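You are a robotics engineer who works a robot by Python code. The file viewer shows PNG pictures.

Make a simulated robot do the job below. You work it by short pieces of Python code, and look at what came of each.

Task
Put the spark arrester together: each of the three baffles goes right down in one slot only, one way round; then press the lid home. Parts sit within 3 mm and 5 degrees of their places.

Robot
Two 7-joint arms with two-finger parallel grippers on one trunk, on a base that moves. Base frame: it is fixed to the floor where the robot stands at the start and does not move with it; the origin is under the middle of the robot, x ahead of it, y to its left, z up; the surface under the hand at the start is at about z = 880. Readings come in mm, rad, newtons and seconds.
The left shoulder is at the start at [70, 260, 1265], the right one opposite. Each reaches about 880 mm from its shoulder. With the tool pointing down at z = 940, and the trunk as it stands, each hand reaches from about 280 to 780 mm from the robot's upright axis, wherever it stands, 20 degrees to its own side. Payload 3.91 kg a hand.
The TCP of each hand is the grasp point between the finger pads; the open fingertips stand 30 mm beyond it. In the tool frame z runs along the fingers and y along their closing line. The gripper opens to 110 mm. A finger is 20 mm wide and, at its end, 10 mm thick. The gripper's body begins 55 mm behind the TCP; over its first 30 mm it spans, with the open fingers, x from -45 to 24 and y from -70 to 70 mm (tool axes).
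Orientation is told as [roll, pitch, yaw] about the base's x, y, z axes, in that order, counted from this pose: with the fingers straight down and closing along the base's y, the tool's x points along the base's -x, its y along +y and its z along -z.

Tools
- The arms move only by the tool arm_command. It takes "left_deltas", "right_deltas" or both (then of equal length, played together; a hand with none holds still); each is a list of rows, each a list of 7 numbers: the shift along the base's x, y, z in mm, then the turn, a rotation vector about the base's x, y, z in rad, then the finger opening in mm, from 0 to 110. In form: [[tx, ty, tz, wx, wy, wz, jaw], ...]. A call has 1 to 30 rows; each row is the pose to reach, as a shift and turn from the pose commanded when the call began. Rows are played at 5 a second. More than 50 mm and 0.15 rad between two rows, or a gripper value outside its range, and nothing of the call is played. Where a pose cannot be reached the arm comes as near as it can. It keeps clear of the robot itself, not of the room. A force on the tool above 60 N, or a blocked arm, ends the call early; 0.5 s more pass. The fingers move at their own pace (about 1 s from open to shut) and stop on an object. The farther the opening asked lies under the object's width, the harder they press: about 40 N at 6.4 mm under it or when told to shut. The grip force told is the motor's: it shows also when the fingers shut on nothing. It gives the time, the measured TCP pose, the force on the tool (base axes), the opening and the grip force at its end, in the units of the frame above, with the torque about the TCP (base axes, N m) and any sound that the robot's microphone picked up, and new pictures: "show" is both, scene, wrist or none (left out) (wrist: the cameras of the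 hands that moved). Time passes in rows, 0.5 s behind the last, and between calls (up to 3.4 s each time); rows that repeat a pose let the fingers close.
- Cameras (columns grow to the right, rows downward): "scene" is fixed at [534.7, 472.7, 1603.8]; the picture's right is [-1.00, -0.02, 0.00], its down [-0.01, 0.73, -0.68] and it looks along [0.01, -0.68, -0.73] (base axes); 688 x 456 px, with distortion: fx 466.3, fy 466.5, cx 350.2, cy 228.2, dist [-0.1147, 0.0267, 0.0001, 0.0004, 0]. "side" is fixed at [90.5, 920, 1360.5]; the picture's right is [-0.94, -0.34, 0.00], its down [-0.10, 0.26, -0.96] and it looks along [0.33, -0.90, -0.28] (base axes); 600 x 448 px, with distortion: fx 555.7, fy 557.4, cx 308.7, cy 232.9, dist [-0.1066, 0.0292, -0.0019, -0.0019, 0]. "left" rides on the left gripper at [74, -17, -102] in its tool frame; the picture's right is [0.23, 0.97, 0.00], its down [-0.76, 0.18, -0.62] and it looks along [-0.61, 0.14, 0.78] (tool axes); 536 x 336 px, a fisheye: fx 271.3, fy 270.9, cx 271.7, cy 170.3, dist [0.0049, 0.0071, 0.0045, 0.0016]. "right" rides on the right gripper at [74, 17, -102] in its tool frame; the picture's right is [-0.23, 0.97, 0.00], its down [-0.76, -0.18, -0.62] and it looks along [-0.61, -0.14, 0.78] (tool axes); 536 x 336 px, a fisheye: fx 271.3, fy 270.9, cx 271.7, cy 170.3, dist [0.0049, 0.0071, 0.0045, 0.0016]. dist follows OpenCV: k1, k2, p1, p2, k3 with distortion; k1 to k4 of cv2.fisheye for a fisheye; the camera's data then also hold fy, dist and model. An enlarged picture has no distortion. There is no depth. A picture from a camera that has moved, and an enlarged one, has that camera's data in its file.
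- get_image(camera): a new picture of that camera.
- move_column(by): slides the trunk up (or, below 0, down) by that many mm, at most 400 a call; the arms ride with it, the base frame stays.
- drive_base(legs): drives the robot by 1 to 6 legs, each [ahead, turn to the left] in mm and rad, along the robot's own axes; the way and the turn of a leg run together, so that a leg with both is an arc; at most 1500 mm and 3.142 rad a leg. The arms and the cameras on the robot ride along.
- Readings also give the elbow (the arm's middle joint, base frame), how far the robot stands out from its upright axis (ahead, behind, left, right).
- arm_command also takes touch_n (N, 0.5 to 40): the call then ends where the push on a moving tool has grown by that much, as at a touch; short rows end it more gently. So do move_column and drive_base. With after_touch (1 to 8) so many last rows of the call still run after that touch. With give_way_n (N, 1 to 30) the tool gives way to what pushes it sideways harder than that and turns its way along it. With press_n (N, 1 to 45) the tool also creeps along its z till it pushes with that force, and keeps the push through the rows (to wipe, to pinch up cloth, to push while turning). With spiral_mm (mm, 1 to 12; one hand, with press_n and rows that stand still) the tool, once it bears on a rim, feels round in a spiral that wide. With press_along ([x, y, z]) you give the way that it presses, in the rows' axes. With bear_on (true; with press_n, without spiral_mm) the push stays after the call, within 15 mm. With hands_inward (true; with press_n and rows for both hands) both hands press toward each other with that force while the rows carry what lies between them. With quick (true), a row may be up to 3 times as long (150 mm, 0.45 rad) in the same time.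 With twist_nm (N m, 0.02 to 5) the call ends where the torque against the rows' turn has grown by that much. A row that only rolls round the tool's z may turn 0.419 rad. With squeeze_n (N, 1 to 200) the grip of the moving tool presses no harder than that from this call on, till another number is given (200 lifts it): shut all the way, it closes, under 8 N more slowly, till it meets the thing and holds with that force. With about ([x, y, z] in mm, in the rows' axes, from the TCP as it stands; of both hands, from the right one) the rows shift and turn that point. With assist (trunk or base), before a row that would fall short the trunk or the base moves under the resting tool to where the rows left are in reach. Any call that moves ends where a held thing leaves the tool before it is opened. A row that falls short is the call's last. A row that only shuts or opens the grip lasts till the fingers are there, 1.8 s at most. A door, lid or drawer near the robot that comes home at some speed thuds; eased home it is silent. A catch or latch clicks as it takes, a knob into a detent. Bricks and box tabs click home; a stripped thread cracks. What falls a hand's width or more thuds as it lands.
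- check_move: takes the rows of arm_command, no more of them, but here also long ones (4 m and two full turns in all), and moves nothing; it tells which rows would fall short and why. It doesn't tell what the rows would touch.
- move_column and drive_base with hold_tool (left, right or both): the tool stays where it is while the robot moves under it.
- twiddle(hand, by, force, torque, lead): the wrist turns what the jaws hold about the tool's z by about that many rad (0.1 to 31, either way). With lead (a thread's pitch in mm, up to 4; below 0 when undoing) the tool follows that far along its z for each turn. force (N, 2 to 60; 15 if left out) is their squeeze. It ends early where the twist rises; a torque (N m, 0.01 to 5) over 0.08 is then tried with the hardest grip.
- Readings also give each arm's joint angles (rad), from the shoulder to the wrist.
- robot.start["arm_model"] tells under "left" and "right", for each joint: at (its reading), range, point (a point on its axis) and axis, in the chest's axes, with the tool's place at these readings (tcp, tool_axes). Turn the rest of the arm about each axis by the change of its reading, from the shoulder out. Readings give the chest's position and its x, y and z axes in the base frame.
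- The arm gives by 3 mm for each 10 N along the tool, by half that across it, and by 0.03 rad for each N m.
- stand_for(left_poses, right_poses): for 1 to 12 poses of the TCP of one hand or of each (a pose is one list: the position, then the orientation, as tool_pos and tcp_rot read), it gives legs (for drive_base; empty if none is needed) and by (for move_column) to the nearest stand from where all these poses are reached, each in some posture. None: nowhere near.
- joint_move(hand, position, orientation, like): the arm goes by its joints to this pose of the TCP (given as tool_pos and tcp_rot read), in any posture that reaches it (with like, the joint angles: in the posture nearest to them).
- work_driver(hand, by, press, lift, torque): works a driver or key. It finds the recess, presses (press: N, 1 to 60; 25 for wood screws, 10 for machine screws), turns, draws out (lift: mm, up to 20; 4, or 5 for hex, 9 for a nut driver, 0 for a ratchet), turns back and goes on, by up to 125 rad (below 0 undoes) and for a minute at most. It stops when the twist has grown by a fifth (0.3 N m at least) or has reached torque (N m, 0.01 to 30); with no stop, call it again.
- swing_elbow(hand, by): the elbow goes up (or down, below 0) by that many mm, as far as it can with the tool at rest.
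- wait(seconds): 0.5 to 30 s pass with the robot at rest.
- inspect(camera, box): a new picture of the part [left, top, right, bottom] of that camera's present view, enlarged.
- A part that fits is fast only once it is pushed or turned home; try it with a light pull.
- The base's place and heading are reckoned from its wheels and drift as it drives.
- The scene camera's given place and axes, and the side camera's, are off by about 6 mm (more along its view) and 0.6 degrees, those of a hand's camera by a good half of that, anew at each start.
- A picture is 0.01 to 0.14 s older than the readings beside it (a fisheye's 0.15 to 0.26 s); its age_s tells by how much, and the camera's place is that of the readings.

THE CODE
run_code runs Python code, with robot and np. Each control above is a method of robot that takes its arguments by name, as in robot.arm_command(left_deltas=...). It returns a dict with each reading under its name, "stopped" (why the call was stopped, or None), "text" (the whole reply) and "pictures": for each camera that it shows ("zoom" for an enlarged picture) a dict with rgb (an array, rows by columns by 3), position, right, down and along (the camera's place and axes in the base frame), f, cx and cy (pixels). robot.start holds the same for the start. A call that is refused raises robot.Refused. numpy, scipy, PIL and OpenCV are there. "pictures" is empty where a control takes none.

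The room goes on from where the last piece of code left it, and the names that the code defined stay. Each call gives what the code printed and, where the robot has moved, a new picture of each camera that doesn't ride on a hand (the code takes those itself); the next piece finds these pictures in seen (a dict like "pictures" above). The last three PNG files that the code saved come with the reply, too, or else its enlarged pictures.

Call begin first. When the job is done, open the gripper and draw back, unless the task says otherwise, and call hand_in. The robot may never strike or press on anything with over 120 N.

Request:
begin()

```text
The code runs in /workdir/runs/start0.
t: 0.0
left_tool_pos: [311.6, 58.0, 1214.7]
left_tcp_rot: [0.0, 0.002, 0.0]
left_force: [0.6, -0.1, 0.4]
left_ft_torque: [-0.02, -0.02, -0.01]
left_opening: 110.2
left_gripper_force: 0.0
left_joint angles: [2.117, 0.164, -1.278, 2.297, -1.45, 0.646, -2.457]
left_elbow: [386.6, 292.4, 1468.7]
right_tool_pos: [488.1, -403.6, 1181.8]
right_tcp_rot: [0.001, -0.001, 0.0]
right_force: [0.0, -1.2, -0.4]
right_ft_torque: [0.0, -0.01, 0.0]
right_opening: 110.2
right_gripper_force: 0.1
right_joint angles: [2.499, -0.108, 2.41, 1.881, 0.648, 0.693, 3.011]
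right_elbow: [314.0, -241.0, 1553.5]
trunk travel left (down, up): [-775.0, 165.0]
robot x, y, heading: [-0.5, -1.6, 0.001]
stands out: [534.0, 284.0, 372.0, 474.0]
chest position: [0.0, -0.0, 1265.7]
chest axes: [[1.0, 0.0, -0.0002], [0.0, 1.0, 0.0001], [0.0002, -0.0001, 1.0]]
at 0 s; pictures: scene, side
```

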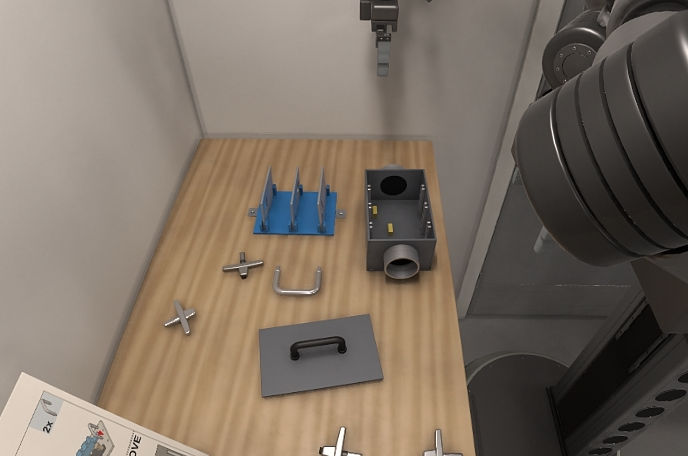

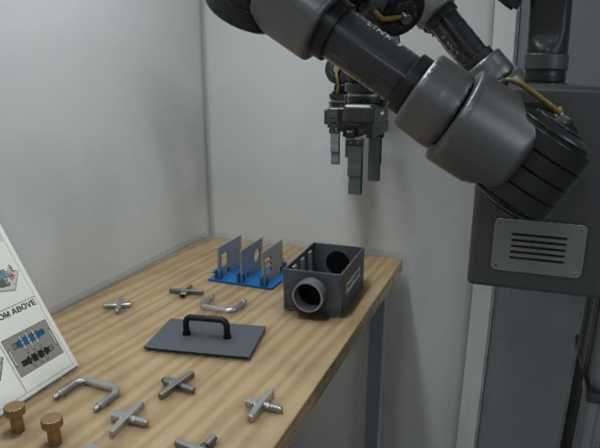

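```python
from PIL import Image
import cv2
print(robot.start.keys())
def save(p,name):
    Image.fromarray(p['rgb']).save(name)
r=robot.inspect(camera='scene',box=[340,150,460,290]); save(r['pictures']['zoom'],'a.png'); print(r['text'])
r=robot.inspect(camera='scene',box=[235,150,355,250]); save(r['pictures']['zoom'],'b.png')
r=robot.inspect(camera='side',box=[200,220,380,330]); save(r['pictures']['zoom'],'c.png')
```

```text
dict_keys(['stopped', 'text', 't', 'left_tool_pos', 'left_tcp_rot', 'left_force', 'left_ft_torque', 'left_opening', 'left_gripper_force', 'left_joint angles', 'left_elbow', 'right_tool_pos', 'right_tcp_rot', 'right_force', 'right_ft_torque', 'right_opening', 'right_gripper_force', 'right_joint angles', 'right_elbow', 'trunk travel left (down, up)', 'robot x, y, heading', 'stands out', 'chest position', 'chest axes', 'pictures', 'arm_model'])
3.20 times; it has an f, cx and cy of its own
at 0 s; pictures: a.png, b.png, c.png
```

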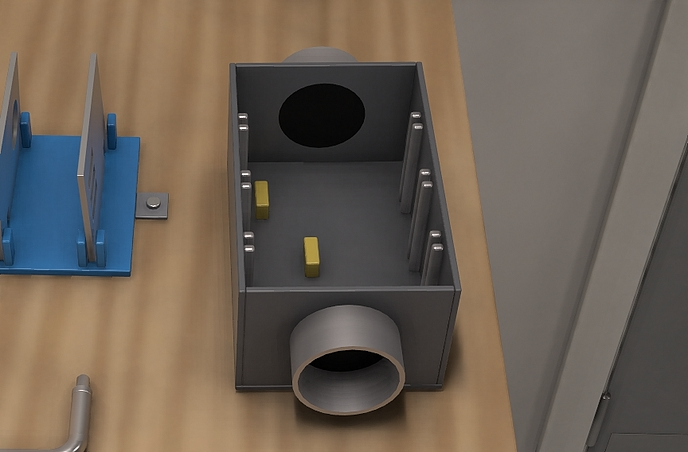

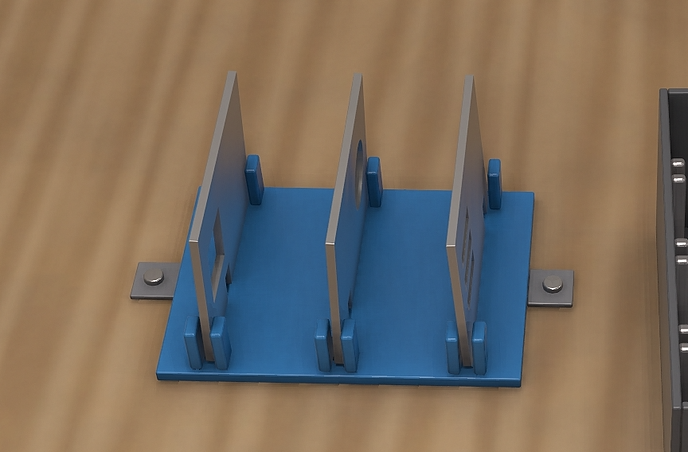

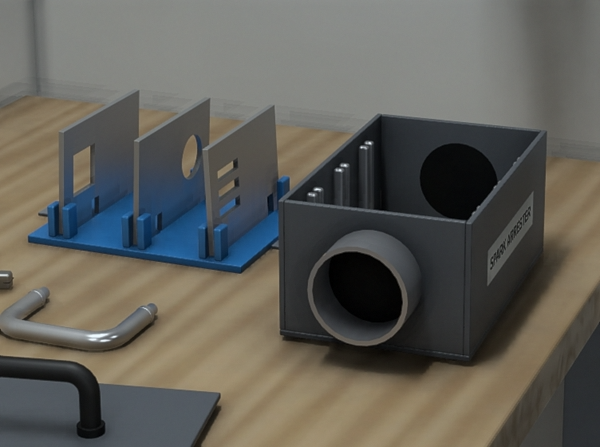

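```python
r=robot.inspect(camera='side',box=[0,220,150,420]); save(r['pictures']['zoom'],'a.png'); print(r['text'])
r=robot.get_image(camera='right'); save(r['pictures']['right'],'b.png'); print(r['text']); print({k:v for k,v in r['pictures']['right'].items() if k!='rgb'})
r=robot.get_image(camera='left'); save(r['pictures']['left'],'c.png')
print({k:v for k,v in robot.start['pictures']['scene'].items() if k!='rgb'})
print({k:v for k,v in robot.start['pictures']['side'].items() if k!='rgb'})
print(robot.start['arm_model'])
```

```text
2.15 times; it has an f, cx and cy of its own
taken
{'position': array([ 412.2, -386.9, 1284.2]), 'right': array([2.279e-01, 9.737e-01, 1.000e-04]), 'down': array([ 0.7609, -0.1782,  0.624 ]), 'along': array([ 0.6075, -0.1422, -0.7815]), 'f': 271.3, 'cx': 271.7, 'cy': 170.3, 'fy': 270.9, 'dist': array([0.0049, 0.0071, 0.0045, 0.0016]), 'model': 'fisheye', 'age_s': 0.206}
{'position': array([ 534.7,  472.7, 1603.8]), 'right': array([-0.9999, -0.0164,  0.    ]), 'down': array([-0.012 ,  0.7305, -0.6828]), 'along': array([ 0.0112, -0.6827, -0.7306]), 'f': 466.3, 'cx': 350.2, 'cy': 228.2, 'fy': 466.5, 'dist': array([-1.147e-01,  2.670e-02,  1.000e-04,  4.000e-04,  0.000e+00]), 'model': 'radial', 'age_s': 0.105}
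{'position': array([  90.5,  920. , 1360.5]), 'right': array([-0.9389, -0.3442,  0.    ]), 'down': array([-0.0955,  0.2605, -0.9607]), 'along': array([ 0.3307, -0.902 , -0.2774]), 'f': 555.7, 'cx': 308.7, 'cy': 232.9, 'fy': 557.4, 'dist': array([-0.1066,  0.0292, -0.0019, -0.0019,  0.    ]), 'model': 'radial', 'age_s': 0.095}
{'left': {'at': [2.11743, 0.16476, -1.27793, 2.2972, -1.45107, 0.64542, -2.45725], 'range': [[-1.15192, 2.96706], [-0.40143, 2.56563], [-2.56563, 2.56563], [0.03491, 2.51327], [-1.46608, 1.46608], [-2.00713, 2.00713], [-3.00197, 3.00197]], 'point': [[69.8, 187.9, 0.1], [69.8, 260.2, 0.1], [165.4, 278.9, 58.3], [388.1, 293.0, 204.3], [274.7, 88.3, 200.9], [310.8, 58.8, 138.9], [310.8, 58.8, 83.9]], 'axis': [[0.0, -1.0, 0.0001], [-0.52, 0.0001, 0.8542], [-0.8426, -0.1641, -0.513], [0.5383, -0.2848, -0.7932], [-0.6193, 0.5047, -0.6015], [0.6317, 0.7752, -0.0001], [0.0001, 0.0, 1.0]], 'slides': [False, False, False, False, False, False, False], 'tcp': [310.8, 58.8, -51.1], 'tool_axes': [[-1.0, -0.0005, 0.0001], [-0.0005, 1.0, 0.0], [-0.0001, 0.0, -1.0]]}, 'right': {'at': [2.49931, -0.10751, 2.41082, 1.88181, 0.64734, 0.69307, 3.00999], 'range': [[-1.15192, 2.96706], [-0.40143, 2.56563], [-2.56563, 2.56563], [0.03491, 2.51327], [-1.46608, 1.46608], [-2.00713, 2.00713], [-3.00197, 3.00197]], 'point': [[69.8, -187.7, 0.1], [69.8, -260.1, 0.1], [137.4, -247.9, 90.5], [314.9, -240.0, 289.3], [437.5, -397.4, 166.8], [486.6, -403.9, 107.1], [486.6, -403.9, 52.1]], 'axis': [[0.0, -1.0, 0.0001], [0.8008, 0.0, -0.5989], [0.5955, 0.1074, 0.7962], [0.4867, 0.7403, -0.4638], [0.7625, -0.1009, 0.6391], [0.1312, 0.9914, 0.0], [0.0002, 0.0, -1.0]], 'slides': [False, False, False, False, False, False, False], 'tcp': [486.7, -403.9, -82.9], 'tool_axes': [[-1.0, -0.0001,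 -0.0002], [-0.0001, 1.0, 0.0], [0.0002, 0.0, -1.0]]}}
at 0 s; pictures: a.png, b.png, c.png
```

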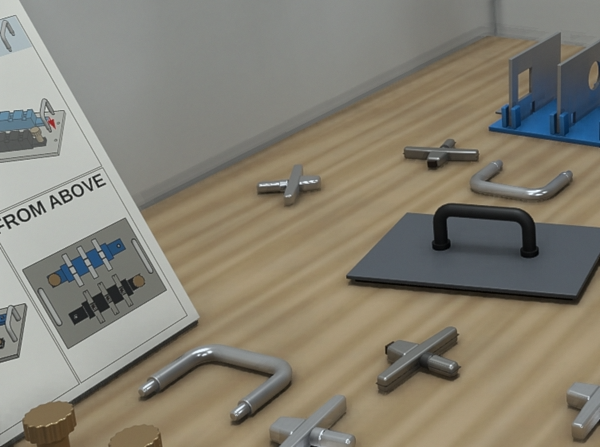

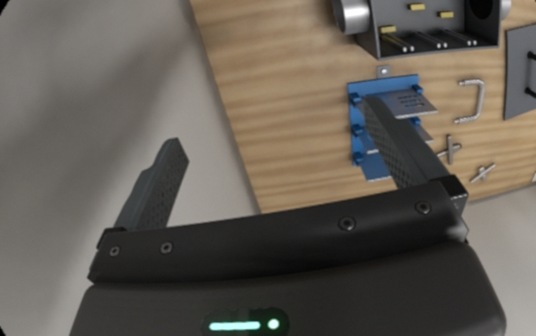

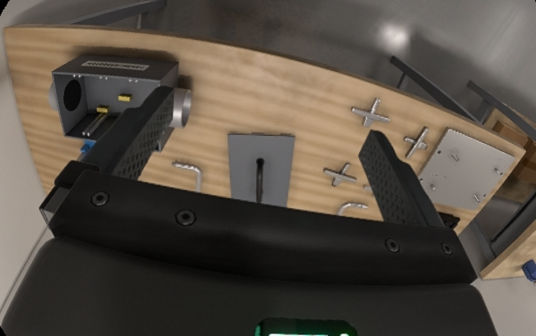

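```python
from scipy.spatial.transform import Rotation as Rot
np.set_printoptions(precision=2,suppress=True,linewidth=150)
def Kof(p): return np.array([[p['f'],0,p['cx']],[0,p.get('fy',p['f']),p['cy']],[0,0,1.]])
def Rof(p): return np.array([p['right'],p['down'],p['along']],float)
def ray(p,u,v):
    pt=np.array([[[u,v]]],float); m=p.get('model')
    if m=='fisheye': n=cv2.fisheye.undistortPoints(pt,Kof(p),np.array(p['dist'],float))[0,0]
    elif m=='radial': n=cv2.undistortPoints(pt,Kof(p),np.array(p['dist'],float))[0,0]
    else: n=np.array([(u-p['cx'])/p['f'],(v-p['cy'])/p.get('fy',p['f'])])
    d=Rof(p).T@np.array([n[0],n[1],1]); return d/np.linalg.norm(d)
def proj(p,P):
    P=np.atleast_2d(np.array(P,float)); c=(P-p['position'])@Rof(p).T; m=p.get('model')
    if m=='fisheye': o=cv2.fisheye.projectPoints(c[None],np.zeros(3),np.zeros(3),Kof(p),np.array(p['dist'],float))[0][0]
    elif m=='radial': o=cv2.projectPoints(c,np.zeros(3),np.zeros(3),Kof(p),np.array(p['dist'],float))[0][:,0]
    else: o=np.c_[c[:,0]/c[:,2]*p['f']+p['cx'],c[:,1]/c[:,2]*p.get('fy',p['f'])+p['cy']]
    return o
def onz(p,u,v,z):
    d=ray(p,u,v); o=np.array(p['position'],float); return o+d*(z-o[2])/d[2]
def tri(obs):
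    A=np.zeros((3,3));b=np.zeros(3)
    for p,u,v in obs:
        d=ray(p,u,v); M=np.eye(3)-np.outer(d,d); A+=M; b+=M@p['position']
    X=np.linalg.solve(A,b)
    res=[np.linalg.norm(np.cross(ray(p,u,v),X-p['position'])) for p,u,v in obs]
    return X,np.round(res,1)
sc=robot.start['pictures']['scene']; sd=robot.start['pictures']['side']
za=robot.inspect(camera='scene',box=[340,150,460,290])['pictures']['zoom']
zb=robot.inspect(camera='scene',box=[235,150,355,250])['pictures']['zoom']
zc=robot.inspect(camera='side',box=[200,220,380,330])['pictures']['zoom']
print({k:v for k,v in za.items() if k!='rgb'})
print('box top corners')
for a,b in [((231,64),(380,116)),((421,63),(546,131)),((460,289),(471,223)),((238,290),(280,201))]:
    print(tri([(za,*a),(zc,*b)]))
print('baffle top corners')
for a,b in [((232,72),(138,91)),((195,240),(61,131)),((359,75),(209,98)),((331,243),(137,141)),((471,76),(273,106)),((451,246),(205,150))]:
    print(tri([(zb,*a),(zc,*b)]))
print('lid')
for uv in [(260,329),(369,314),(383,378),(262,396)]: print(onz(sc,*uv,888))
```

```text
{'position': array([ 534.7,  472.7, 1603.8]), 'right': array([-1.  , -0.02,  0.  ]), 'down': array([-0.01,  0.73, -0.68]), 'along': array([ 0.01, -0.68, -0.73]), 'f': 1493.7, 'cx': 182.7, 'cy': 252.7, 'age_s': 0.105}
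box top corners
(array([ 517.7 , -290.52,  966.73]), array([3.3, 3.3]))
(array([ 392.98, -290.11,  969.33]), array([3.5, 3.5]))
(array([388.67, -91.91, 969.47]), array([2.7, 2.7]))
(array([514.22, -90.68, 968.14]), array([2.3, 2.3]))
baffle top corners
(array([ 724.51, -310.4 ,  958.93]), array([3., 3.]))
(array([ 724.5 , -189.75,  962.25]), array([3.3, 3.3]))
(array([ 662.6 , -307.24,  960.52]), array([2.9, 2.9]))
(array([ 664.16, -189.87,  961.39]), array([3.1, 3.1]))
(array([ 609.12, -307.26,  960.08]), array([3.5, 3.5]))
(array([ 611.04, -189.11,  961.05]), array([3.2, 3.2]))
lid
[700.66  49.44 888.  ]
[508.4   14.43 888.  ]
[486.71 137.26 888.  ]
[680.39 172.28 888.  ]
at 0 s; pictures: 008_zoom.png, 009_zoom.png, 010_zoom.png
```

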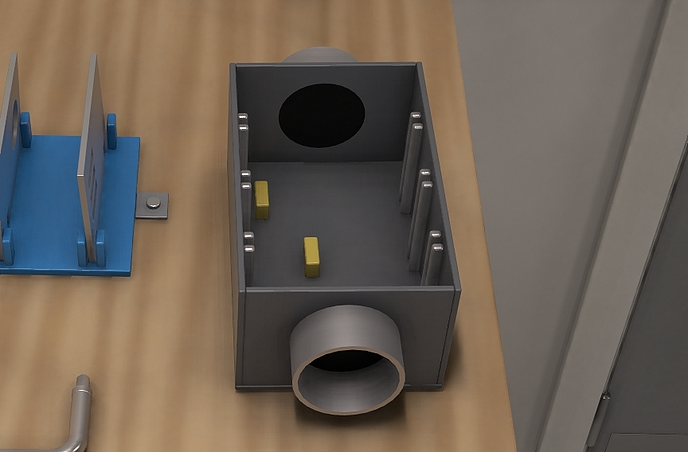

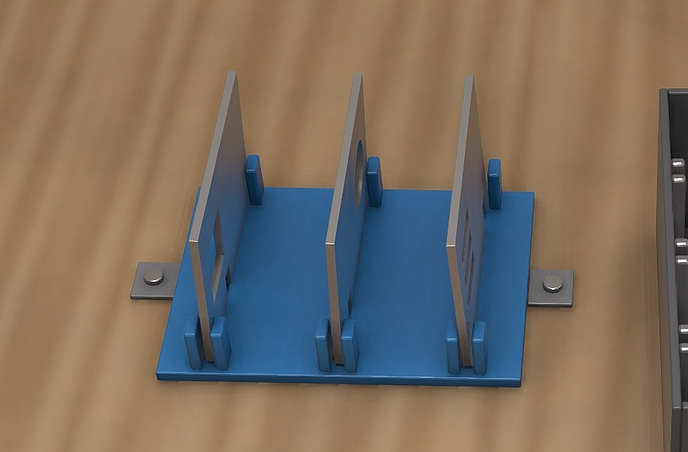

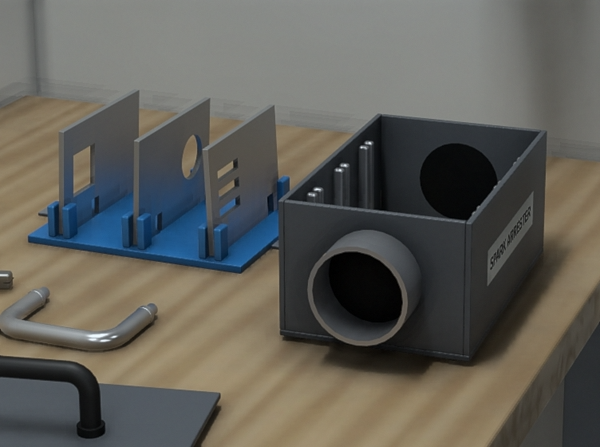

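```python
R0=np.diag([-1.,1,-1])
def Rrpy(rpy): return Rot.from_euler('xyz',rpy).as_matrix()
S={'r':robot.start}
def upd(r):
    if 'right_tool_pos' in r: S['r']=r
    return r
def pose(h):
    r=S['r']; return np.array(r[h+'_tool_pos'],float),Rrpy(r[h+'_tcp_rot'])
JAW={'left':110,'right':110}
def mkrows(h,pos,rpy,jaw=None,step=35,astep=0.12,hold=1):
    p,R=pose(h); jaw=JAW[h] if jaw is None else jaw
    d=np.array(pos,float)-p
    w=Rot.from_matrix(Rrpy(rpy)@R.T).as_rotvec() if rpy is not None else np.zeros(3)
    n=int(max(1,np.ceil(np.linalg.norm(d)/step),np.ceil(np.linalg.norm(w)/astep)))
    rows=[[*(d*i/n),*(w*i/n),jaw] for i in range(1,n+1)]
    rows+= [rows[-1]]*min(hold,30-len(rows))
    return [[float(x) for x in r] for r in rows]
def brief(r,h):
    print(h,'pos',r[h+'_tool_pos'],'rot',r[h+'_tcp_rot'],'F',r[h+'_force'],'T',r[h+'_ft_torque'],'open',r[h+'_opening'],'gf',r[h+'_gripper_force'],'stopped',r['stopped'])
    extra=[l for l in r['text'].split('\n') if not any(l.startswith(k) for k in ('t:','left_','right_','trunk travel','robot x','stands out','chest'))]
    if extra: print('   ',extra)
def go(h,pos,rpy=None,jaw=None,step=35,astep=0.12,hold=1,quiet=False,**kw):
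    rows=mkrows(h,pos,rpy,jaw,step,astep,hold)
    if jaw is not None: JAW[h]=jaw
    r=upd(robot.arm_command(**{h+'_deltas':rows},**kw))
    if not quiet: brief(r,h)
    return r
def chk(h,pos,rpy):
    r=robot.check_move(**{h+'_deltas':mkrows(h,pos,rpy,hold=0)}); print(r['text'])
def cam(h): return robot.get_image(camera=h)['pictures'][h]
def zoom(h,box): return robot.inspect(camera=h,box=[int(b) for b in box])['pictures']['zoom']
chk('right',[450,-215,1090],[0,0,0])
r=go('right',[450,-215,1090],[0,0,0]); print(r['text'])
p=cam('right'); save(p,'a.png')
```

```text
right hand would fall short: row 2, 3, 4, 5, 6, 7 (row 2: joint 3, 7 at its end (1 is at the shoulder); short by 18.0 mm and 0.0 rad; the last pose is in reach with the trunk moved by -150.0 mm; with assist the robot looks for a place from which the rows are in reach)
right pos [478.5, -367.8, 1163.2] rot [0.001, -0.001, 0.0] F [-0.4, -0.5, -0.8] T [0.03, 0.02, -0.03] open 110.2 gf 0.0 stopped None
    ['right hand out of reach, approached as far as the arm can: row 2 (row 2: joint 3, 7 at its end (1 is at the shoulder); short by 19.0 mm and 0.0 rad)', "right joints allow a turn about the tool's z of: [0.0, -4.189]"]
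t: 0.9
left_tool_pos: [311.9, 57.8, 1214.6]
left_tcp_rot: [0.0, 0.002, 0.0]
left_force: [0.0, -0.2, 0.2]
left_ft_torque: [-0.02, -0.02, 0.01]
left_opening: 110.2
left_gripper_force: 0.1
left_joint angles: [2.119, 0.166, -1.278, 2.295, -1.452, 0.648, -2.459]
left_elbow: [386.6, 292.4, 1468.7]
right_tool_pos: [478.5, -367.8, 1163.2]
right_tcp_rot: [0.001, -0.001, 0.0]
right_force: [-0.4, -0.5, -0.8]
right_ft_torque: [0.03, 0.02, -0.03]
right_opening: 110.2
right_gripper_force: 0.0
right_joint angles: [2.539, -0.127, 2.553, 1.976, 0.52, 0.628, 3.018]
right_elbow: [303.7, -229.5, 1559.7]
right hand out of reach, approached as far as the arm can: row 2 (row 2: joint 3, 7 at its end (1 is at the shoulder); short by 19.0 mm and 0.0 rad)
right joints allow a turn about the tool's z of: [0.0, -4.189]
trunk travel left (down, up): [-775.0, 165.0]
robot x, y, heading: [-0.5, -1.6, 0.001]
stands out: [526.0, 284.0, 371.0, 437.0]
chest position: [0.8, 0.4, 1264.6]
chest axes: [[1.0, 0.0, -0.0003], [0.0, 1.0, 0.0003], [0.0003, -0.0003, 1.0]]
at 1 s; pictures: scene, side, a.png
```

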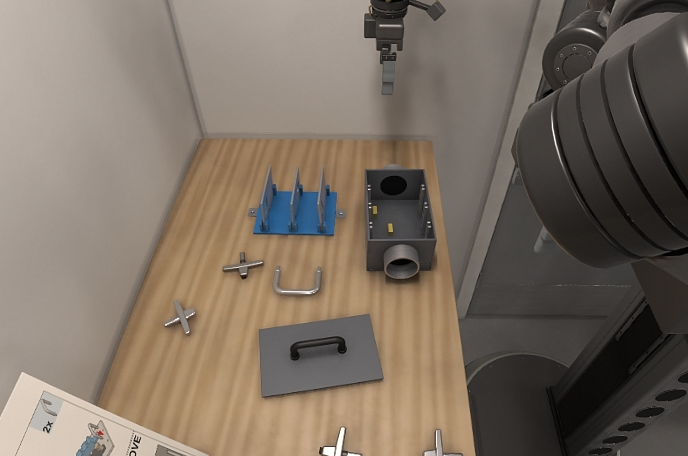

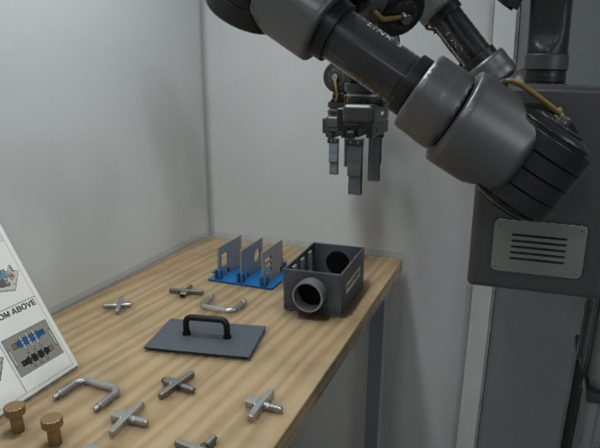

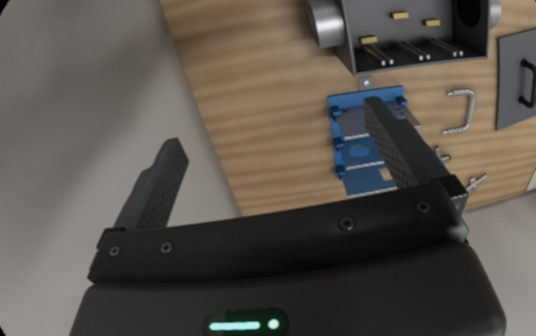

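```python
from scipy.optimize import least_squares
AM=robot.start['arm_model']
def fk(h,q,chest=None,full=False):
    m=AM[h]; T=np.eye(4); pts=[]
    for i in range(7):
        a=np.array(m['axis'][i]);a=a/np.linalg.norm(a); c=np.array(m['point'][i])
        pts.append(T[:3,:3]@c+T[:3,3])
        R=Rot.from_rotvec(a*(q[i]-m['at'][i])).as_matrix(); M=np.eye(4); M[:3,:3]=R; M[:3,3]=c-R@c; T=T@M
    ch=np.array([0,0,1265.7]) if chest is None else np.array(chest)
    p=T[:3,:3]@np.array(m['tcp'])+T[:3,3]+ch; R=T[:3,:3]@np.array(m['tool_axes']).T
    return (p,R,np.array(pts)+ch) if full else (p,R)
print(fk('right',S['r']['right_joint angles'])[0])
def ik(h,pos,rpy,q0,chest=None,wc=0.02):
    rg=np.array(AM[h]['range']); Rt=Rrpy(rpy)@R0; mid=rg.mean(1); half=(rg[:,1]-rg[:,0])/2
    def f(q):
        p,R=fk(h,q,chest); return np.r_[(p-pos)/100,Rot.from_matrix(R@Rt.T).as_rotvec(),wc*((q-mid)/half)**3]
    s=least_squares(f,np.clip(q0,rg[:,0]+1e-3,rg[:,1]-1e-3),bounds=(rg[:,0],rg[:,1]),max_nfev=60)
    e=np.linalg.norm(s.fun[:6]); mar=np.minimum(s.x-rg[:,0],rg[:,1]-s.x).min()
    return s.x,e,mar
rng=np.random.default_rng(0)
def sols(h,pos,rpy,chest=None,n=16):
    rg=np.array(AM[h]['range']); out=[]
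    for i in range(n):
        q,e,m=ik(h,np.array(pos,float),rpy,rng.uniform(rg[:,0],rg[:,1]),chest)
        if e<0.01 and not any(np.abs(q-o[0]).max()<0.3 for o in out): out.append((q,e,m))
    return sorted(out,key=lambda o:-o[2])
for pos,rpy in [([453,-190,960],[0,0,0]),([453,-190,1060],[0,0,0]),([665,-248,960],[0,0,np.pi/2]),([665,-248,960],[0,0,-np.pi/2])]:
    print(pos,rpy)
    for q,e,m in sols('right',pos,rpy): print('  ',q,round(m,2),'elbow',fk('right',q,full=True)[2][3])
```

```text
[ 478.53 -366.98 1164.85]
[453, -190, 960] [0, 0, 0]
[453, -190, 1060] [0, 0, 0]
[665, -248, 960] [0, 0, 1.5707963267948966]
   [ 1.69  0.24 -2.17  0.94 -1.16  0.42  0.76] 0.31 elbow [ 443.14 -323.32 1292.87]
   [ 1.74 -0.26  2.32  1.    1.03  0.51  2.32] 0.15 elbow [ 439.79 -186.05 1307.41]
[665, -248, 960] [0, 0, -1.5707963267948966]
   [ 1.72  0.23 -2.24  0.97 -1.09  0.47 -2.33] 0.32 elbow [ 442.82 -321.41 1300.55]
   [ 1.71 -0.27  2.23  0.96  1.11  0.46 -0.76] 0.13 elbow [ 440.13 -183.35 1298.65]
at 1 s; pictures: none, as the robot has not moved
```

```python
import time
t0=time.time()
def sols(h,pos,rpy,chest=None,n=14):
    rg=np.array(AM[h]['range']); out=[]
    for i in range(n):
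        q,e,m=ik(h,np.array(pos,float),rpy,rng.uniform(rg[:,0],rg[:,1]),chest,wc=0.005)
        if e<0.005 and not any(np.abs(q-o[0]).max()<0.3 for o in out): out.append((q,e,m))
    return sorted(out,key=lambda o:-o[2])
for dz in [0,-150,-300]:
  print('DZ',dz)
  ch=[0,0,1265.7+dz]
  for pos,rpy in [([453,-190,960],[0,0,0]),([453,-190,960],[0,0,np.pi]),([453,-190,1060],[0,0,0]),([724,-248,960],[0,0,np.pi/2]),([724,-248,960],[0,0,-np.pi/2])]:
    print(pos,rpy)
    for q,e,m in sols('right',pos,rpy,ch): print('  ',q,round(m,2),'elbow',fk('right',q,ch,full=True)[2][3])
print(time.time()-t0)
```

```text
DZ 0
[453, -190, 960] [0, 0, 0]
[453, -190, 960] [0, 0, 3.141592653589793]
   [ 1.75  0.46 -2.    2.04 -1.19 -0.01 -0.03] 0.28 elbow [ 417.58 -404.07 1315.12]
[453, -190, 1060] [0, 0, 0]
[724, -248, 960] [0, 0, 1.5707963267948966]
   [ 1.21  0.05  0.09  0.42 -0.82 -1.66 -0.84] 0.35 elbow [ 433.82 -282.47 1160.45]
   [ 1.23 -0.09 -0.08  0.38  0.85 -1.63 -2.3 ] 0.31 elbow [ 434.68 -222.18 1168.16]
   [ 1.09 -0.    0.09  0.68 -0.4  -1.79 -1.22] 0.22 elbow [ 419.43 -262.71 1117.93]
[724, -248, 960] [0, 0, -1.5707963267948966]
   [ 1.22  0.06  0.07  0.39 -0.84 -1.63  2.33] 0.36 elbow [ 435.31 -284.05 1166.11]
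   [ 1.16 -0.06 -0.14  0.53  0.7  -1.72  0.99] 0.28 elbow [ 427.43 -231.83 1141.66]
   [ 1.07 -0.02 -0.06  0.72  0.2  -1.8   1.43] 0.21 elbow [ 416.39 -249.72 1111.28]
DZ -150
[453, -190, 960] [0, 0, 0]
[453, -190, 960] [0, 0, 3.141592653589793]
   [ 2.19  0.45 -2.07  2.11 -1.11  0.37  0.03] 0.35 elbow [ 365.91 -400.86 1307.16]
[453, -190, 1060] [0, 0, 0]
[724, -248, 960] [0, 0, 1.5707963267948966]
   [ 1.5   0.06  0.28  0.23 -1.05 -1.89 -0.61] 0.12 elbow [ 448.27 -289.4  1119.93]
   [ 1.43 -0.05 -0.38  0.39  1.   -2.01 -2.42] 0.0 elbow [ 447.44 -228.95 1092.74]
[724, -248, 960] [0, 0, -1.5707963267948966]
   [ 1.51  0.06  0.26  0.21 -1.05 -1.87  2.53] 0.14 elbow [ 448.14 -290.3  1123.25]
   [ 1.48 -0.08 -0.32  0.29  1.04 -1.94  0.67] 0.07 elbow [ 447.32 -220.7  1109.51]
DZ -300
[453, -190, 960] [0, 0, 0]
   [ 2.47  0.43 -2.01  1.93 -1.26  0.75  3.  ] 0.0 elbow [ 300.34 -392.   1237.04]
[453, -190, 960] [0, 0, 3.141592653589793]
[453, -190, 1060] [0, 0, 0]
   [ 2.72  0.28 -2.23  1.69 -1.27  1.05  2.75] 0.19 elbow [ 237.94 -341.89 1296.18]
[724, -248, 960] [0, 0, 1.5707963267948966]
   [ 1.75  0.02  0.23  0.19 -0.57 -2.01 -1.02] 0.0 elbow [ 436.42 -276.22 1062.96]
   [ 1.75 -0.06 -0.22  0.19  0.57 -2.01 -2.08] 0.0 elbow [ 435.59 -230.6  1062.98]
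[724, -248, 960] [0, 0, -1.5707963267948966]
   [ 1.75  0.02  0.23  0.19 -0.57 -2.01  2.12] 0.0 elbow [ 436.43 -276.13 1062.96]
29.1922025680542
at 1 s; pictures: none, as the robot has not moved
```

```python
for dx in [0,50,80]:
 for dz in [0,-80]:
  ch=[dx,0,1265.7+dz]; print('dx',dx,'dz',dz)
  q=np.array([1.75,0.46,-2.,2.04,-1.19,-0.01,-0.03])
  for pos,rpy in [([453,-190,960],[0,0,np.pi]),([453,-240,1070],[0,0,np.pi]),([610,-248,1070],[0,0,np.pi/2]),([724,-248,1070],[0,0,np.pi/2]),([724,-248,960],[0,0,np.pi/2]),([453,-190,960],[0,0,np.pi]),([610,-248,1070],[0,0,-np.pi/2]),([724,-248,1070],[0,0,-np.pi/2]),([724,-248,960],[0,0,-np.pi/2]),([594,93,1000],[0,0,np.pi]),([594,93,930],[0,0,np.pi])]:
    q,e,m=ik('right',np.array(pos,float),rpy,q,ch,wc=0.005); print('  ',pos,round(rpy[2],2),q,round(e,3),round(m,2))
print(onz(sc,468,385,250),onz(sc,510,352,250),onz(sc,455,300,880),onz(sc,433,141,880),onz(sc,200,140,880))
```

```text
dx 0 dz 0
   [453, -190, 960] 3.14 [ 1.8   0.44 -2.1   2.05 -1.1   0.   -0.02] 0.0 0.37
   [453, -240, 1070] 3.14 [ 2.11  0.58 -2.12  2.14 -1.14  0.25 -0.08] 0.0 0.33
   [610, -248, 1070] 1.57 [ 2.    0.36 -2.22  1.4  -1.16  0.47  1.01] 0.0 0.31
   [724, -248, 1070] 1.57 [ 1.79  0.   -2.57  0.5  -1.13  0.95  0.63] 0.054 0.0
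   [724, -248, 960] 1.57 [ 1.59 -0.01 -2.57  0.41 -0.99  0.87  0.7 ] 0.043 0.0
   [453, -190, 960] 3.14 [ 1.8   0.44 -2.1   2.05 -1.1   0.   -0.02] 0.0 0.37
   [610, -248, 1070] -1.57 [ 2.01  0.36 -2.24  1.41 -1.13  0.48 -2.12] 0.0 0.33
   [724, -248, 1070] -1.57 [ 1.79  0.   -2.57  0.5  -1.13  0.95 -2.51] 0.054 0.0
   [724, -248, 960] -1.57 [ 1.59 -0.01 -2.57  0.41 -0.99  0.87 -2.44] 0.043 0.0
   [594, 93, 1000] 3.14 [ 1.77 -0.4  -2.21  0.81 -1.07  0.6  -0.25] 0.06 0.0
   [594, 93, 930] 3.14 [ 1.61 -0.4  -2.19  0.73 -1.06  0.47 -0.31] 0.082 0.0
dx 0 dz -80
   [453, -190, 960] 3.14 [ 2.01  0.45 -2.09  2.11 -1.1   0.19  0.03] 0.0 0.36
   [453, -240, 1070] 3.14 [ 2.31  0.57 -2.12  2.11 -1.16  0.46 -0.1 ] 0.0 0.3
   [610, -248, 1070] 1.57 [ 2.16  0.31 -2.3   1.37 -1.18  0.65  0.97] 0.0 0.27
   [724, -248, 1070] 1.57 [ 1.93  0.01 -2.57  0.55 -1.2   0.99  0.6 ] 0.105 0.0
   [724, -248, 960] 1.57 [ 1.74  0.   -2.57  0.48 -1.1   0.93  0.65] 0.044 0.0
   [453, -190, 960] 3.14 [ 2.01  0.45 -2.09  2.11 -1.1   0.19  0.03] 0.0 0.36
   [610, -248, 1070] -1.57 [ 2.17  0.31 -2.32  1.37 -1.15  0.66 -2.15] 0.0 0.25
   [724, -248, 1070] -1.57 [ 1.93  0.01 -2.57  0.55 -1.2   0.99 -2.55] 0.105 0.0
   [724, -248, 960] -1.57 [ 1.74  0.   -2.57  0.48 -1.1   0.93 -2.49] 0.044 0.0
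   [594, 93, 1000] 3.14 [ 1.97 -0.4  -2.29  0.9  -0.97  0.8  -0.13] 0.058 0.0
   [594, 93, 930] 3.14 [ 1.79 -0.4  -2.22  0.82 -1.07  0.63 -0.24] 0.058 0.0
dx 50 dz 0
   [453, -190, 960] 3.14 [ 1.81  0.44 -2.11  2.23 -1.1  -0.08  0.15] 0.0 0.28
   [453, -240, 1070] 3.14 [ 2.13  0.61 -2.09  2.34 -1.13  0.21  0.08] 0.0 0.18
   [610, -248, 1070] 1.57 [ 2.04  0.46 -2.18  1.67 -1.15  0.38  1.16] 0.0 0.32
   [724, -248, 1070] 1.57 [ 1.91  0.18 -2.33  0.95 -1.18  0.67  0.77] 0.0 0.24
   [724, -248, 960] 1.57 [ 1.68  0.2  -2.19  0.85 -1.16  0.46  0.72] 0.0 0.3
   [453, -190, 960] 3.14 [ 1.81  0.44 -2.11  2.23 -1.1  -0.08  0.15] 0.0 0.28
   [610, -248, 1070] -1.57 [ 2.05  0.45 -2.19  1.67 -1.13  0.39 -1.98] 0.0 0.33
   [724, -248, 1070] -1.57 [ 1.93  0.18 -2.38  0.98 -1.12  0.7  -2.32] 0.0 0.18
   [724, -248, 960] -1.57 [ 1.7   0.19 -2.28  0.9  -1.09  0.52 -2.36] 0.0 0.29
   [594, 93, 1000] 3.14 [ 1.79 -0.36 -2.07  1.02 -1.17  0.47 -0.15] 0.0 0.05
   [594, 93, 930] 3.14 [ 1.63 -0.38 -2.09  0.92 -1.16  0.36 -0.21] 0.0 0.02
dx 50 dz -80
   [453, -190, 960] 3.14 [ 2.03  0.46 -2.07  2.3  -1.09  0.13  0.2 ] 0.0 0.21
   [453, -240, 1070] 3.14 [ 2.34  0.62 -2.06  2.3  -1.16  0.45  0.05] 0.0 0.21
   [610, -248, 1070] 1.57 [ 2.22  0.42 -2.23  1.64 -1.17  0.56  1.13] 0.0 0.3
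   [724, -248, 1070] 1.57 [ 2.06  0.11 -2.49  0.91 -1.17  0.89  0.75] 0.0 0.08
   [724, -248, 960] 1.57 [ 1.85  0.19 -2.29  0.94 -1.18  0.6   0.77] 0.0 0.28
   [453, -190, 960] 3.14 [ 2.03  0.46 -2.07  2.3  -1.09  0.13  0.2 ] 0.0 0.21
   [610, -248, 1070] -1.57 [ 2.23  0.42 -2.25  1.64 -1.16  0.57 -2.01] 0.0 0.31
   [724, -248, 1070] -1.57 [ 2.08  0.11 -2.53  0.95 -1.1   0.91 -2.33] 0.0 0.03
   [724, -248, 960] -1.57 [ 1.87  0.19 -2.35  0.97 -1.11  0.64 -2.32] 0.0 0.22
   [594, 93, 1000] 3.14 [ 2.   -0.36 -2.13  1.09 -1.1   0.67 -0.07] 0.0 0.04
   [594, 93, 930] 3.14 [ 1.83 -0.36 -2.11  1.05 -1.13  0.51 -0.11] 0.0 0.04
dx 80 dz 0
   [453, -190, 960] 3.14 [ 1.82  0.42 -2.12  2.34 -1.09 -0.13  0.25] 0.0 0.17
   [453, -240, 1070] 3.14 [ 2.15  0.61 -2.09  2.45 -1.11  0.18  0.18] 0.0 0.06
   [610, -248, 1070] 1.57 [ 2.06  0.51 -2.16  1.81 -1.14  0.34  1.25] 0.0 0.32
   [724, -248, 1070] 1.57 [ 1.96  0.28 -2.26  1.18 -1.17  0.55  0.89] 0.0 0.3
   [724, -248, 960] 1.57 [ 1.71  0.3  -2.14  1.11 -1.15  0.35  0.85] 0.0 0.32
   [453, -190, 960] 3.14 [ 1.82  0.42 -2.12  2.34 -1.09 -0.13  0.25] 0.0 0.17
   [610, -248, 1070] -1.57 [ 2.07  0.5  -2.17  1.81 -1.14  0.34 -1.89] 0.0 0.33
   [724, -248, 1070] -1.57 [ 1.97  0.27 -2.29  1.2  -1.13  0.57 -2.23] 0.0 0.27
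   [724, -248, 960] -1.57 [ 1.73  0.29 -2.2   1.13 -1.1   0.38 -2.26] 0.0 0.37
   [594, 93, 1000] 3.14 [ 1.81 -0.31 -2.01  1.2  -1.16  0.39 -0.03] 0.0 0.09
   [594, 93, 930] 3.14 [ 1.64 -0.33 -2.04  1.11 -1.16  0.27 -0.09] 0.0 0.07
dx 80 dz -80
   [453, -190, 960] 3.14 [ 2.05  0.45 -2.07  2.41 -1.07  0.09  0.31] 0.0 0.1
   [453, -240, 1070] 3.14 [ 2.36  0.64 -2.02  2.42 -1.14  0.45  0.16] 0.0 0.1
   [610, -248, 1070] 1.57 [ 2.25  0.47 -2.2   1.78 -1.17  0.52  1.22] 0.0 0.3
   [724, -248, 1070] 1.57 [ 2.11  0.22 -2.36  1.14 -1.19  0.74  0.85] 0.0 0.2
   [724, -248, 960] 1.57 [ 1.89  0.29 -2.22  1.18 -1.16  0.49  0.89] 0.0 0.3
   [453, -190, 960] 3.14 [ 2.04  0.45 -2.05  2.41 -1.09  0.09  0.31] 0.0 0.1
   [610, -248, 1070] -1.57 [ 2.26  0.47 -2.21  1.78 -1.16  0.53 -1.92] 0.0 0.31
   [724, -248, 1070] -1.57 [ 2.13  0.21 -2.4   1.16 -1.14  0.77 -2.26] 0.0 0.16
   [724, -248, 960] -1.57 [ 1.91  0.28 -2.26  1.19 -1.12  0.51 -2.23] 0.0 0.3
   [594, 93, 1000] 3.14 [ 2.02 -0.31 -2.05  1.25 -1.09  0.59  0.04] 0.0 0.09
   [594, 93, 930] 3.14 [ 1.85 -0.32 -2.05  1.22 -1.12  0.44  0.  ] 0.0 0.09
[ 183.08 -139.7   250.  ] [  29.03 -252.34  250.  ] [346.75 -23.11 880.  ] [ 335.83 -517.08  880.  ] [ 946.47 -514.82  880.  ]
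at 1 s; pictures: none, as the robot has not moved
```

```python
def torobot(pos,yaw,bx,by,th):
    c,s=np.cos(th),np.sin(th); d=np.array(pos,float)-[bx,by,0]
    return np.array([c*d[0]+s*d[1],-s*d[0]+c*d[1],d[2]]),[0,0,yaw-th]
for bx,th,dz in [(0,0.3,0),(0,0.45,0),(-30,0.45,0),(0,0.6,0),(-50,0.6,0),(0,0.45,100),(0,0.45,-80)]:
  ch=[0,0,1265.7+dz]; print('bx',bx,'th',th,'dz',dz)
  q=np.array([2.2,-0.2,2.4,1.9,0.6,0.3,0.0])
  for pos,yaw in [([453,-140,960],np.pi),([453,-140,1070],np.pi),([453,-240,1070],np.pi),([610,-248,1070],np.pi/2),([724,-248,1070],np.pi/2),([724,-248,960],np.pi/2),([453,-190,960],np.pi),([610,-248,1070],-np.pi/2),([724,-248,1070],-np.pi/2),([594,93,930],np.pi)]:
    pp,rr=torobot(pos,yaw,bx,0,th)
    q,e,m=ik('right',pp,rr,q,ch,wc=0.005); print('  ',pos,round(yaw,2),q,round(e,3),round(m,2))
```

```text
bx 0 th 0.3 dz 0
   [453, -140, 960] 3.14 [ 2.05 -0.4   2.57  2.3   0.72 -0.11  0.25] 0.029 0.0
   [453, -140, 1070] 3.14 [ 2.4  -0.4   2.57  2.38  0.7   0.18  0.21] 0.036 0.0
   [453, -240, 1070] 3.14 [ 2.29 -0.26  2.26  2.42  0.77  0.16 -0.11] 0.0 0.09
   [610, -248, 1070] 1.57 [ 2.11 -0.16  2.19  1.8   0.94  0.41  1.84] 0.0 0.24
   [724, -248, 1070] 1.57 [1.98 0.05 2.27 1.19 1.03 0.64 2.17] 0.0 0.29
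   [724, -248, 960] 1.57 [1.75 0.05 2.23 1.11 1.03 0.45 2.22] 0.0 0.34
   [453, -190, 960] 3.14 [ 2.01 -0.31  2.46  2.34  0.75 -0.14  0.1 ] 0.0 0.09
   [610, -248, 1070] -1.57 [ 2.1  -0.16  2.18  1.8   0.96  0.4  -1.3 ] 0.0 0.24
   [724, -248, 1070] -1.57 [ 1.97  0.04  2.23  1.17  1.08  0.62 -0.93] 0.0 0.34
   [594, 93, 930] 3.14 [ 1.71 -0.4   2.57  0.94  1.06  0.67  1.3 ] 0.234 0.0
bx 0 th 0.45 dz 0
   [453, -140, 960] 3.14 [ 1.99 -0.28  2.43  2.43  0.77 -0.21  0.14] 0.0 0.08
   [453, -140, 1070] 3.14 [ 2.37 -0.31  2.4   2.51  0.69  0.11  0.1 ] 0.0 0.01
   [453, -240, 1070] 3.14 [ 2.55  0.16  2.48  2.51  0.24  0.06 -0.18] 0.001 0.0
   [610, -248, 1070] 1.57 [ 2.12 -0.02  2.06  1.93  0.94  0.35  1.71] 0.0 0.38
   [724, -248, 1070] 1.57 [2.03 0.16 2.16 1.39 0.99 0.57 2.02] 0.0 0.41
   [724, -248, 960] 1.57 [1.79 0.17 2.16 1.31 1.01 0.36 2.07] 0.0 0.4
   [453, -190, 960] 3.14 [ 1.93 -0.15  2.29  2.46  0.86 -0.23 -0.06] 0.0 0.06
   [610, -248, 1070] -1.57 [ 2.11 -0.03  2.05  1.93  0.96  0.35 -1.43] 0.0 0.37
   [724, -248, 1070] -1.57 [ 2.02  0.15  2.13  1.38  1.03  0.55 -1.1 ] 0.0 0.44
   [594, 93, 930] 3.14 [ 1.86 -0.4   2.57  1.43  0.84  0.39  1.01] 0.122 0.0
bx -30 th 0.45 dz 0
   [453, -140, 960] 3.14 [ 1.98 -0.28  2.39  2.33  0.79 -0.13  0.19] 0.0 0.12
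   [453, -140, 1070] 3.14 [ 2.33 -0.31  2.36  2.41  0.73  0.16  0.15] 0.0 0.09
   [453, -240, 1070] 3.14 [ 2.21 -0.11  2.04  2.42  0.86  0.16 -0.2 ] 0.0 0.09
   [610, -248, 1070] 1.57 [2.1  0.01 2.08 1.8  0.96 0.4  1.79] 0.0 0.41
   [724, -248, 1070] 1.57 [2.01 0.23 2.21 1.2  1.   0.65 2.11] 0.0 0.35
   [724, -248, 960] 1.57 [1.76 0.24 2.2  1.12 1.02 0.45 2.17] 0.0 0.36
   [453, -190, 960] 3.14 [ 1.93 -0.17  2.26  2.35  0.88 -0.15  0.01] 0.0 0.16
   [610, -248, 1070] -1.57 [ 2.09  0.01  2.07  1.8   0.97  0.4  -1.35] 0.0 0.41
   [724, -248, 1070] -1.57 [ 1.99  0.22  2.17  1.19  1.05  0.63 -1.  ] 0.0 0.39
   [594, 93, 930] 3.14 [ 1.85 -0.4   2.57  1.38  0.76  0.41  1.01] 0.026 0.0
bx 0 th 0.6 dz 0
   [453, -140, 960] 3.14 [ 2.09  0.11  2.57  2.51  0.47 -0.31  0.04] 0.022 0.0
   [453, -140, 1070] 3.14 [2.53 0.08 2.57 2.51 0.26 0.18 0.09] 0.134 0.0
   [453, -240, 1070] 3.14 [ 2.74  0.42  2.37  2.51  0.    0.15 -0.26] 0.104 0.0
   [610, -248, 1070] 1.57 [2.14 0.14 1.94 2.03 0.93 0.32 1.57] 0.0 0.48
   [724, -248, 1070] 1.57 [2.09 0.29 2.05 1.53 0.95 0.52 1.88] 0.0 0.51
   [724, -248, 960] 1.57 [1.82 0.32 2.11 1.46 0.98 0.3  1.94] 0.0 0.46
   [453, -190, 960] 3.14 [ 2.18  0.37  2.57  2.51  0.3  -0.32 -0.12] 0.027 0.0
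   [610, -248, 1070] -1.57 [ 2.13  0.14  1.93  2.03  0.94  0.32 -1.57] 0.0 0.48
   [724, -248, 1070] -1.57 [ 2.07  0.28  2.03  1.52  0.98  0.51 -1.25] 0.0 0.49
   [594, 93, 930] 3.14 [ 1.88 -0.4   2.47  1.69  0.78  0.2   0.93] 0.0 0.0
bx -50 th 0.6 dz 0
   [453, -140, 960] 3.14 [ 1.91 -0.1   2.22  2.38  0.9  -0.16  0.07] 0.0 0.14
   [453, -140, 1070] 3.14 [ 2.24 -0.17  2.12  2.45  0.82  0.15  0.02] 0.0 0.06
   [453, -240, 1070] 3.14 [ 2.2   0.08  1.88  2.44  0.88  0.16 -0.31] 0.0 0.08
   [610, -248, 1070] 1.57 [2.12 0.19 1.98 1.83 0.94 0.4  1.71] 0.0 0.53
   [724, -248, 1070] 1.57 [2.06 0.4  2.14 1.25 0.96 0.65 2.02] 0.0 0.43
   [724, -248, 960] 1.57 [1.79 0.42 2.17 1.17 0.99 0.44 2.08] 0.0 0.4
   [453, -190, 960] 3.14 [ 1.89  0.04  2.14  2.38  0.93 -0.17 -0.11] 0.0 0.13
   [610, -248, 1070] -1.57 [ 2.11  0.19  1.97  1.82  0.96  0.39 -1.43] 0.0 0.51
   [724, -248, 1070] -1.57 [ 2.04  0.39  2.1   1.24  1.01  0.63 -1.09] 0.0 0.46
   [594, 93, 930] 3.14 [ 1.79 -0.34  2.32  1.48  0.92  0.26  1.02] 0.0 0.06
bx 0 th 0.45 dz 100
   [453, -140, 960] 3.14 [ 1.68 -0.29  2.44  2.25  0.8  -0.39  0.27] 0.0 0.11
   [453, -140, 1070] 3.14 [ 2.02 -0.28  2.43  2.44  0.77 -0.19  0.13] 0.0 0.07
   [453, -240, 1070] 3.14 [ 1.93 -0.01  2.18  2.46  0.9  -0.19 -0.25] 0.0 0.05
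   [610, -248, 1070] 1.57 [1.88 0.01 2.12 1.88 0.96 0.14 1.75] 0.0 0.41
   [724, -248, 1070] 1.57 [1.81 0.16 2.16 1.32 1.01 0.38 2.07] 0.0 0.4
   [724, -248, 960] 1.57 [1.54 0.19 2.16 1.12 1.02 0.21 2.21] 0.0 0.41
   [453, -190, 960] 3.14 [ 1.62 -0.17  2.33  2.27  0.92 -0.42  0.09] 0.0 0.23
   [610, -248, 1070] -1.57 [ 1.81 -0.03  2.03  1.87  1.07  0.11 -1.36] 0.0 0.38
   [724, -248, 1070] -1.57 [ 1.79  0.15  2.13  1.31  1.05  0.35 -1.05] 0.0 0.42
   [594, 93, 930] 3.14 [ 1.64 -0.4   2.57  1.3   0.69  0.29  1.03] 0.062 0.0
bx 0 th 0.45 dz -80
   [453, -140, 960] 3.14 [ 2.26 -0.29  2.41  2.5   0.71  0.01  0.11] 0.0 0.01
   [453, -140, 1070] 3.14 [ 2.61 -0.37  2.36  2.47  0.68  0.4   0.12] 0.0 0.03
   [453, -240, 1070] 3.14 [ 2.43 -0.23  1.9   2.5   0.83  0.41 -0.27] 0.0 0.02
   [610, -248, 1070] 1.57 [ 2.28 -0.05  2.02  1.91  0.96  0.55  1.73] 0.0 0.35
   [724, -248, 1070] 1.57 [2.2  0.16 2.17 1.36 0.99 0.75 2.04] 0.0 0.39
   [724, -248, 960] 1.57 [1.97 0.16 2.16 1.38 0.99 0.5  2.03] 0.0 0.41
   [453, -190, 960] 3.14 [ 2.39  0.02  2.57  2.51  0.36 -0.04 -0.02] 0.003 0.0
   [610, -248, 1070] -1.57 [ 2.28 -0.06  2.01  1.9   0.97  0.55 -1.41] 0.0 0.35
   [724, -248, 1070] -1.57 [ 2.19  0.16  2.14  1.35  1.03  0.73 -1.08] 0.0 0.42
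   [594, 93, 930] 3.14 [ 2.03 -0.4   2.57  1.49  0.93  0.49  1.02] 0.137 0.0
at 1 s; pictures: none, as the robot has not moved
```

```python
print('wall corner', tri([(sc,185,70),(sd,209,125)]))
for v in [(203,135),(168,0)]:
    d=ray(sc,*v); 
    n=np.cross(ray(sd,210,235),ray(sd,207,0)); t=n@(sd['position']-sc['position'])/(n@d); print(sc['position']+t*d)
PS=[([453,-140,960],np.pi),([453,-140,1070],np.pi),([453,-240,1070],np.pi),([724,-248,1070],np.pi/2),([724,-248,960],np.pi/2),([594,93,930],np.pi)]
for bx,by,th,dz in [(-60,0,0.45,60),(-60,0,0.6,100),(-90,0,0.6,60),(-90,0,0.75,60),(-60,0,0.6,150),(-110,0,0.7,0)]:
  ch=[0,0,1265.7+dz]; ms=[]
  q=np.array([2.0,-0.2,2.3,2.2,0.8,0.0,0.0])
  for pos,yaw in PS:
    pp,rr=torobot(pos,yaw,bx,by,th)
    q,e,m=ik('right',pp,rr,q,ch,wc=0.005); ms.append((round(m,2),round(e,3),round(q[3],2)))
  print(bx,by,th,dz,ms)
```

```text
wall corner (array([ 808.34, -263.31, 1230.36]), array([26.3, 26.3]))
[ 924.28 -488.9   914.55]
[ 953.67 -558.76 1229.67]
-60 0 0.45 60 [(np.float64(0.14), np.float64(0.0), np.float64(2.14)), (np.float64(0.12), np.float64(0.0), np.float64(2.28)), (np.float64(0.22), np.float64(0.0), np.float64(2.29)), (np.float64(0.27), np.float64(0.0), np.float64(0.95)), (np.float64(0.24), np.float64(0.0), np.float64(0.74)), (np.float64(0.0), np.float64(0.0), np.float64(1.08))]
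-60 0 0.6 100 [(np.float64(0.29), np.float64(0.0), np.float64(2.17)), (np.float64(0.16), np.float64(0.0), np.float64(2.36)), (np.float64(0.17), np.float64(0.0), np.float64(2.34)), (np.float64(0.38), np.float64(0.0), np.float64(1.11)), (np.float64(0.33), np.float64(0.0), np.float64(0.85)), (np.float64(0.09), np.float64(0.0), np.float64(1.22))]
-90 0 0.6 60 [(np.float64(0.31), np.float64(0.0), np.float64(2.15)), (np.float64(0.23), np.float64(0.0), np.float64(2.29)), (np.float64(0.24), np.float64(0.0), np.float64(2.27)), (np.float64(0.29), np.float64(0.0), np.float64(0.93)), (np.float64(0.2), np.float64(0.0), np.float64(0.71)), (np.float64(0.15), np.float64(0.0), np.float64(1.15))]
-90 0 0.75 60 [(np.float64(0.28), np.float64(0.0), np.float64(2.23)), (np.float64(0.13), np.float64(0.0), np.float64(2.38)), (np.float64(0.19), np.float64(0.0), np.float64(2.33)), (np.float64(0.41), np.float64(0.0), np.float64(1.1)), (np.float64(0.31), np.float64(0.0), np.float64(0.89)), (np.float64(0.26), np.float64(0.0), np.float64(1.37))]
-60 0 0.6 150 [(np.float64(0.27), np.float64(0.0), np.float64(2.04)), (np.float64(0.23), np.float64(0.0), np.float64(2.28)), (np.float64(0.25), np.float64(0.0), np.float64(2.27)), (np.float64(0.36), np.float64(0.0), np.float64(1.02)), (np.float64(0.26), np.float64(0.0), np.float64(0.64)), (np.float64(0.12), np.float64(0.0), np.float64(1.06))]
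-110 0 0.7 0 [(np.float64(0.28), np.float64(0.0), np.float64(2.23)), (np.float64(0.21), np.float64(0.0), np.float64(2.3)), (np.float64(0.25), np.float64(0.0), np.float64(2.26)), (np.float64(0.32), np.float64(0.0), np.float64(0.94)), (np.float64(0.24), np.float64(0.0), np.float64(0.81)), (np.float64(0.25), np.float64(0.0), np.float64(1.31))]
at 1 s; pictures: none, as the robot has not moved
```

```python
for pos,rpy in [([330,400,1250],[0,0,0]),([330,400,1250],[0,0,1.5]),([330,400,1250],[0,0,-1.5]),([330,400,1250],[0,0.8,0]),([300,450,1250],[0,1.2,0])]:
    print(pos,rpy); chk('left',pos,rpy)
```

```text
[330, 400, 1250] [0, 0, 0]
left hand would fall short: row 7, 8, 9, 10 (row 7: joint 4, 5, 7 at its end (1 is at the shoulder); short by 21.0 mm and 0.0 rad; another posture of the arm reaches the last pose; with assist the robot looks for a place from which the rows are in reach)
[330, 400, 1250] [0, 0, 1.5]
every row is in reach
[330, 400, 1250] [0, 0, -1.5]
left hand would fall short: row 4, 5, 6, 7, 8, 9, 10, 11, 12, 13 (row 4: joint 5, 7 at its end (1 is at the shoulder); short by 7.0 mm and 0.035 rad; another posture of the arm reaches the last pose; with assist the robot looks for a place from which the rows are in reach)
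[330, 400, 1250] [0, 0.8, 0]
left hand would fall short: row 5, 6, 7, 8, 9, 10 (row 5: joint 7 at its end (1 is at the shoulder); short by 10.0 mm and 0.017 rad; another posture of the arm reaches the last pose; with assist the robot looks for a place from which the rows are in reach)
[300, 450, 1250] [0, 1.2, 0]
left hand would fall short: row 5, 6, 7, 8, 9, 10, 11, 12 (row 5: joint 7 at its end (1 is at the shoulder); short by 4.0 mm and 0.017 rad; another posture of the arm reaches the last pose; with assist the robot looks for a place from which the rows are in reach)
at 1 s; pictures: scene, side
```

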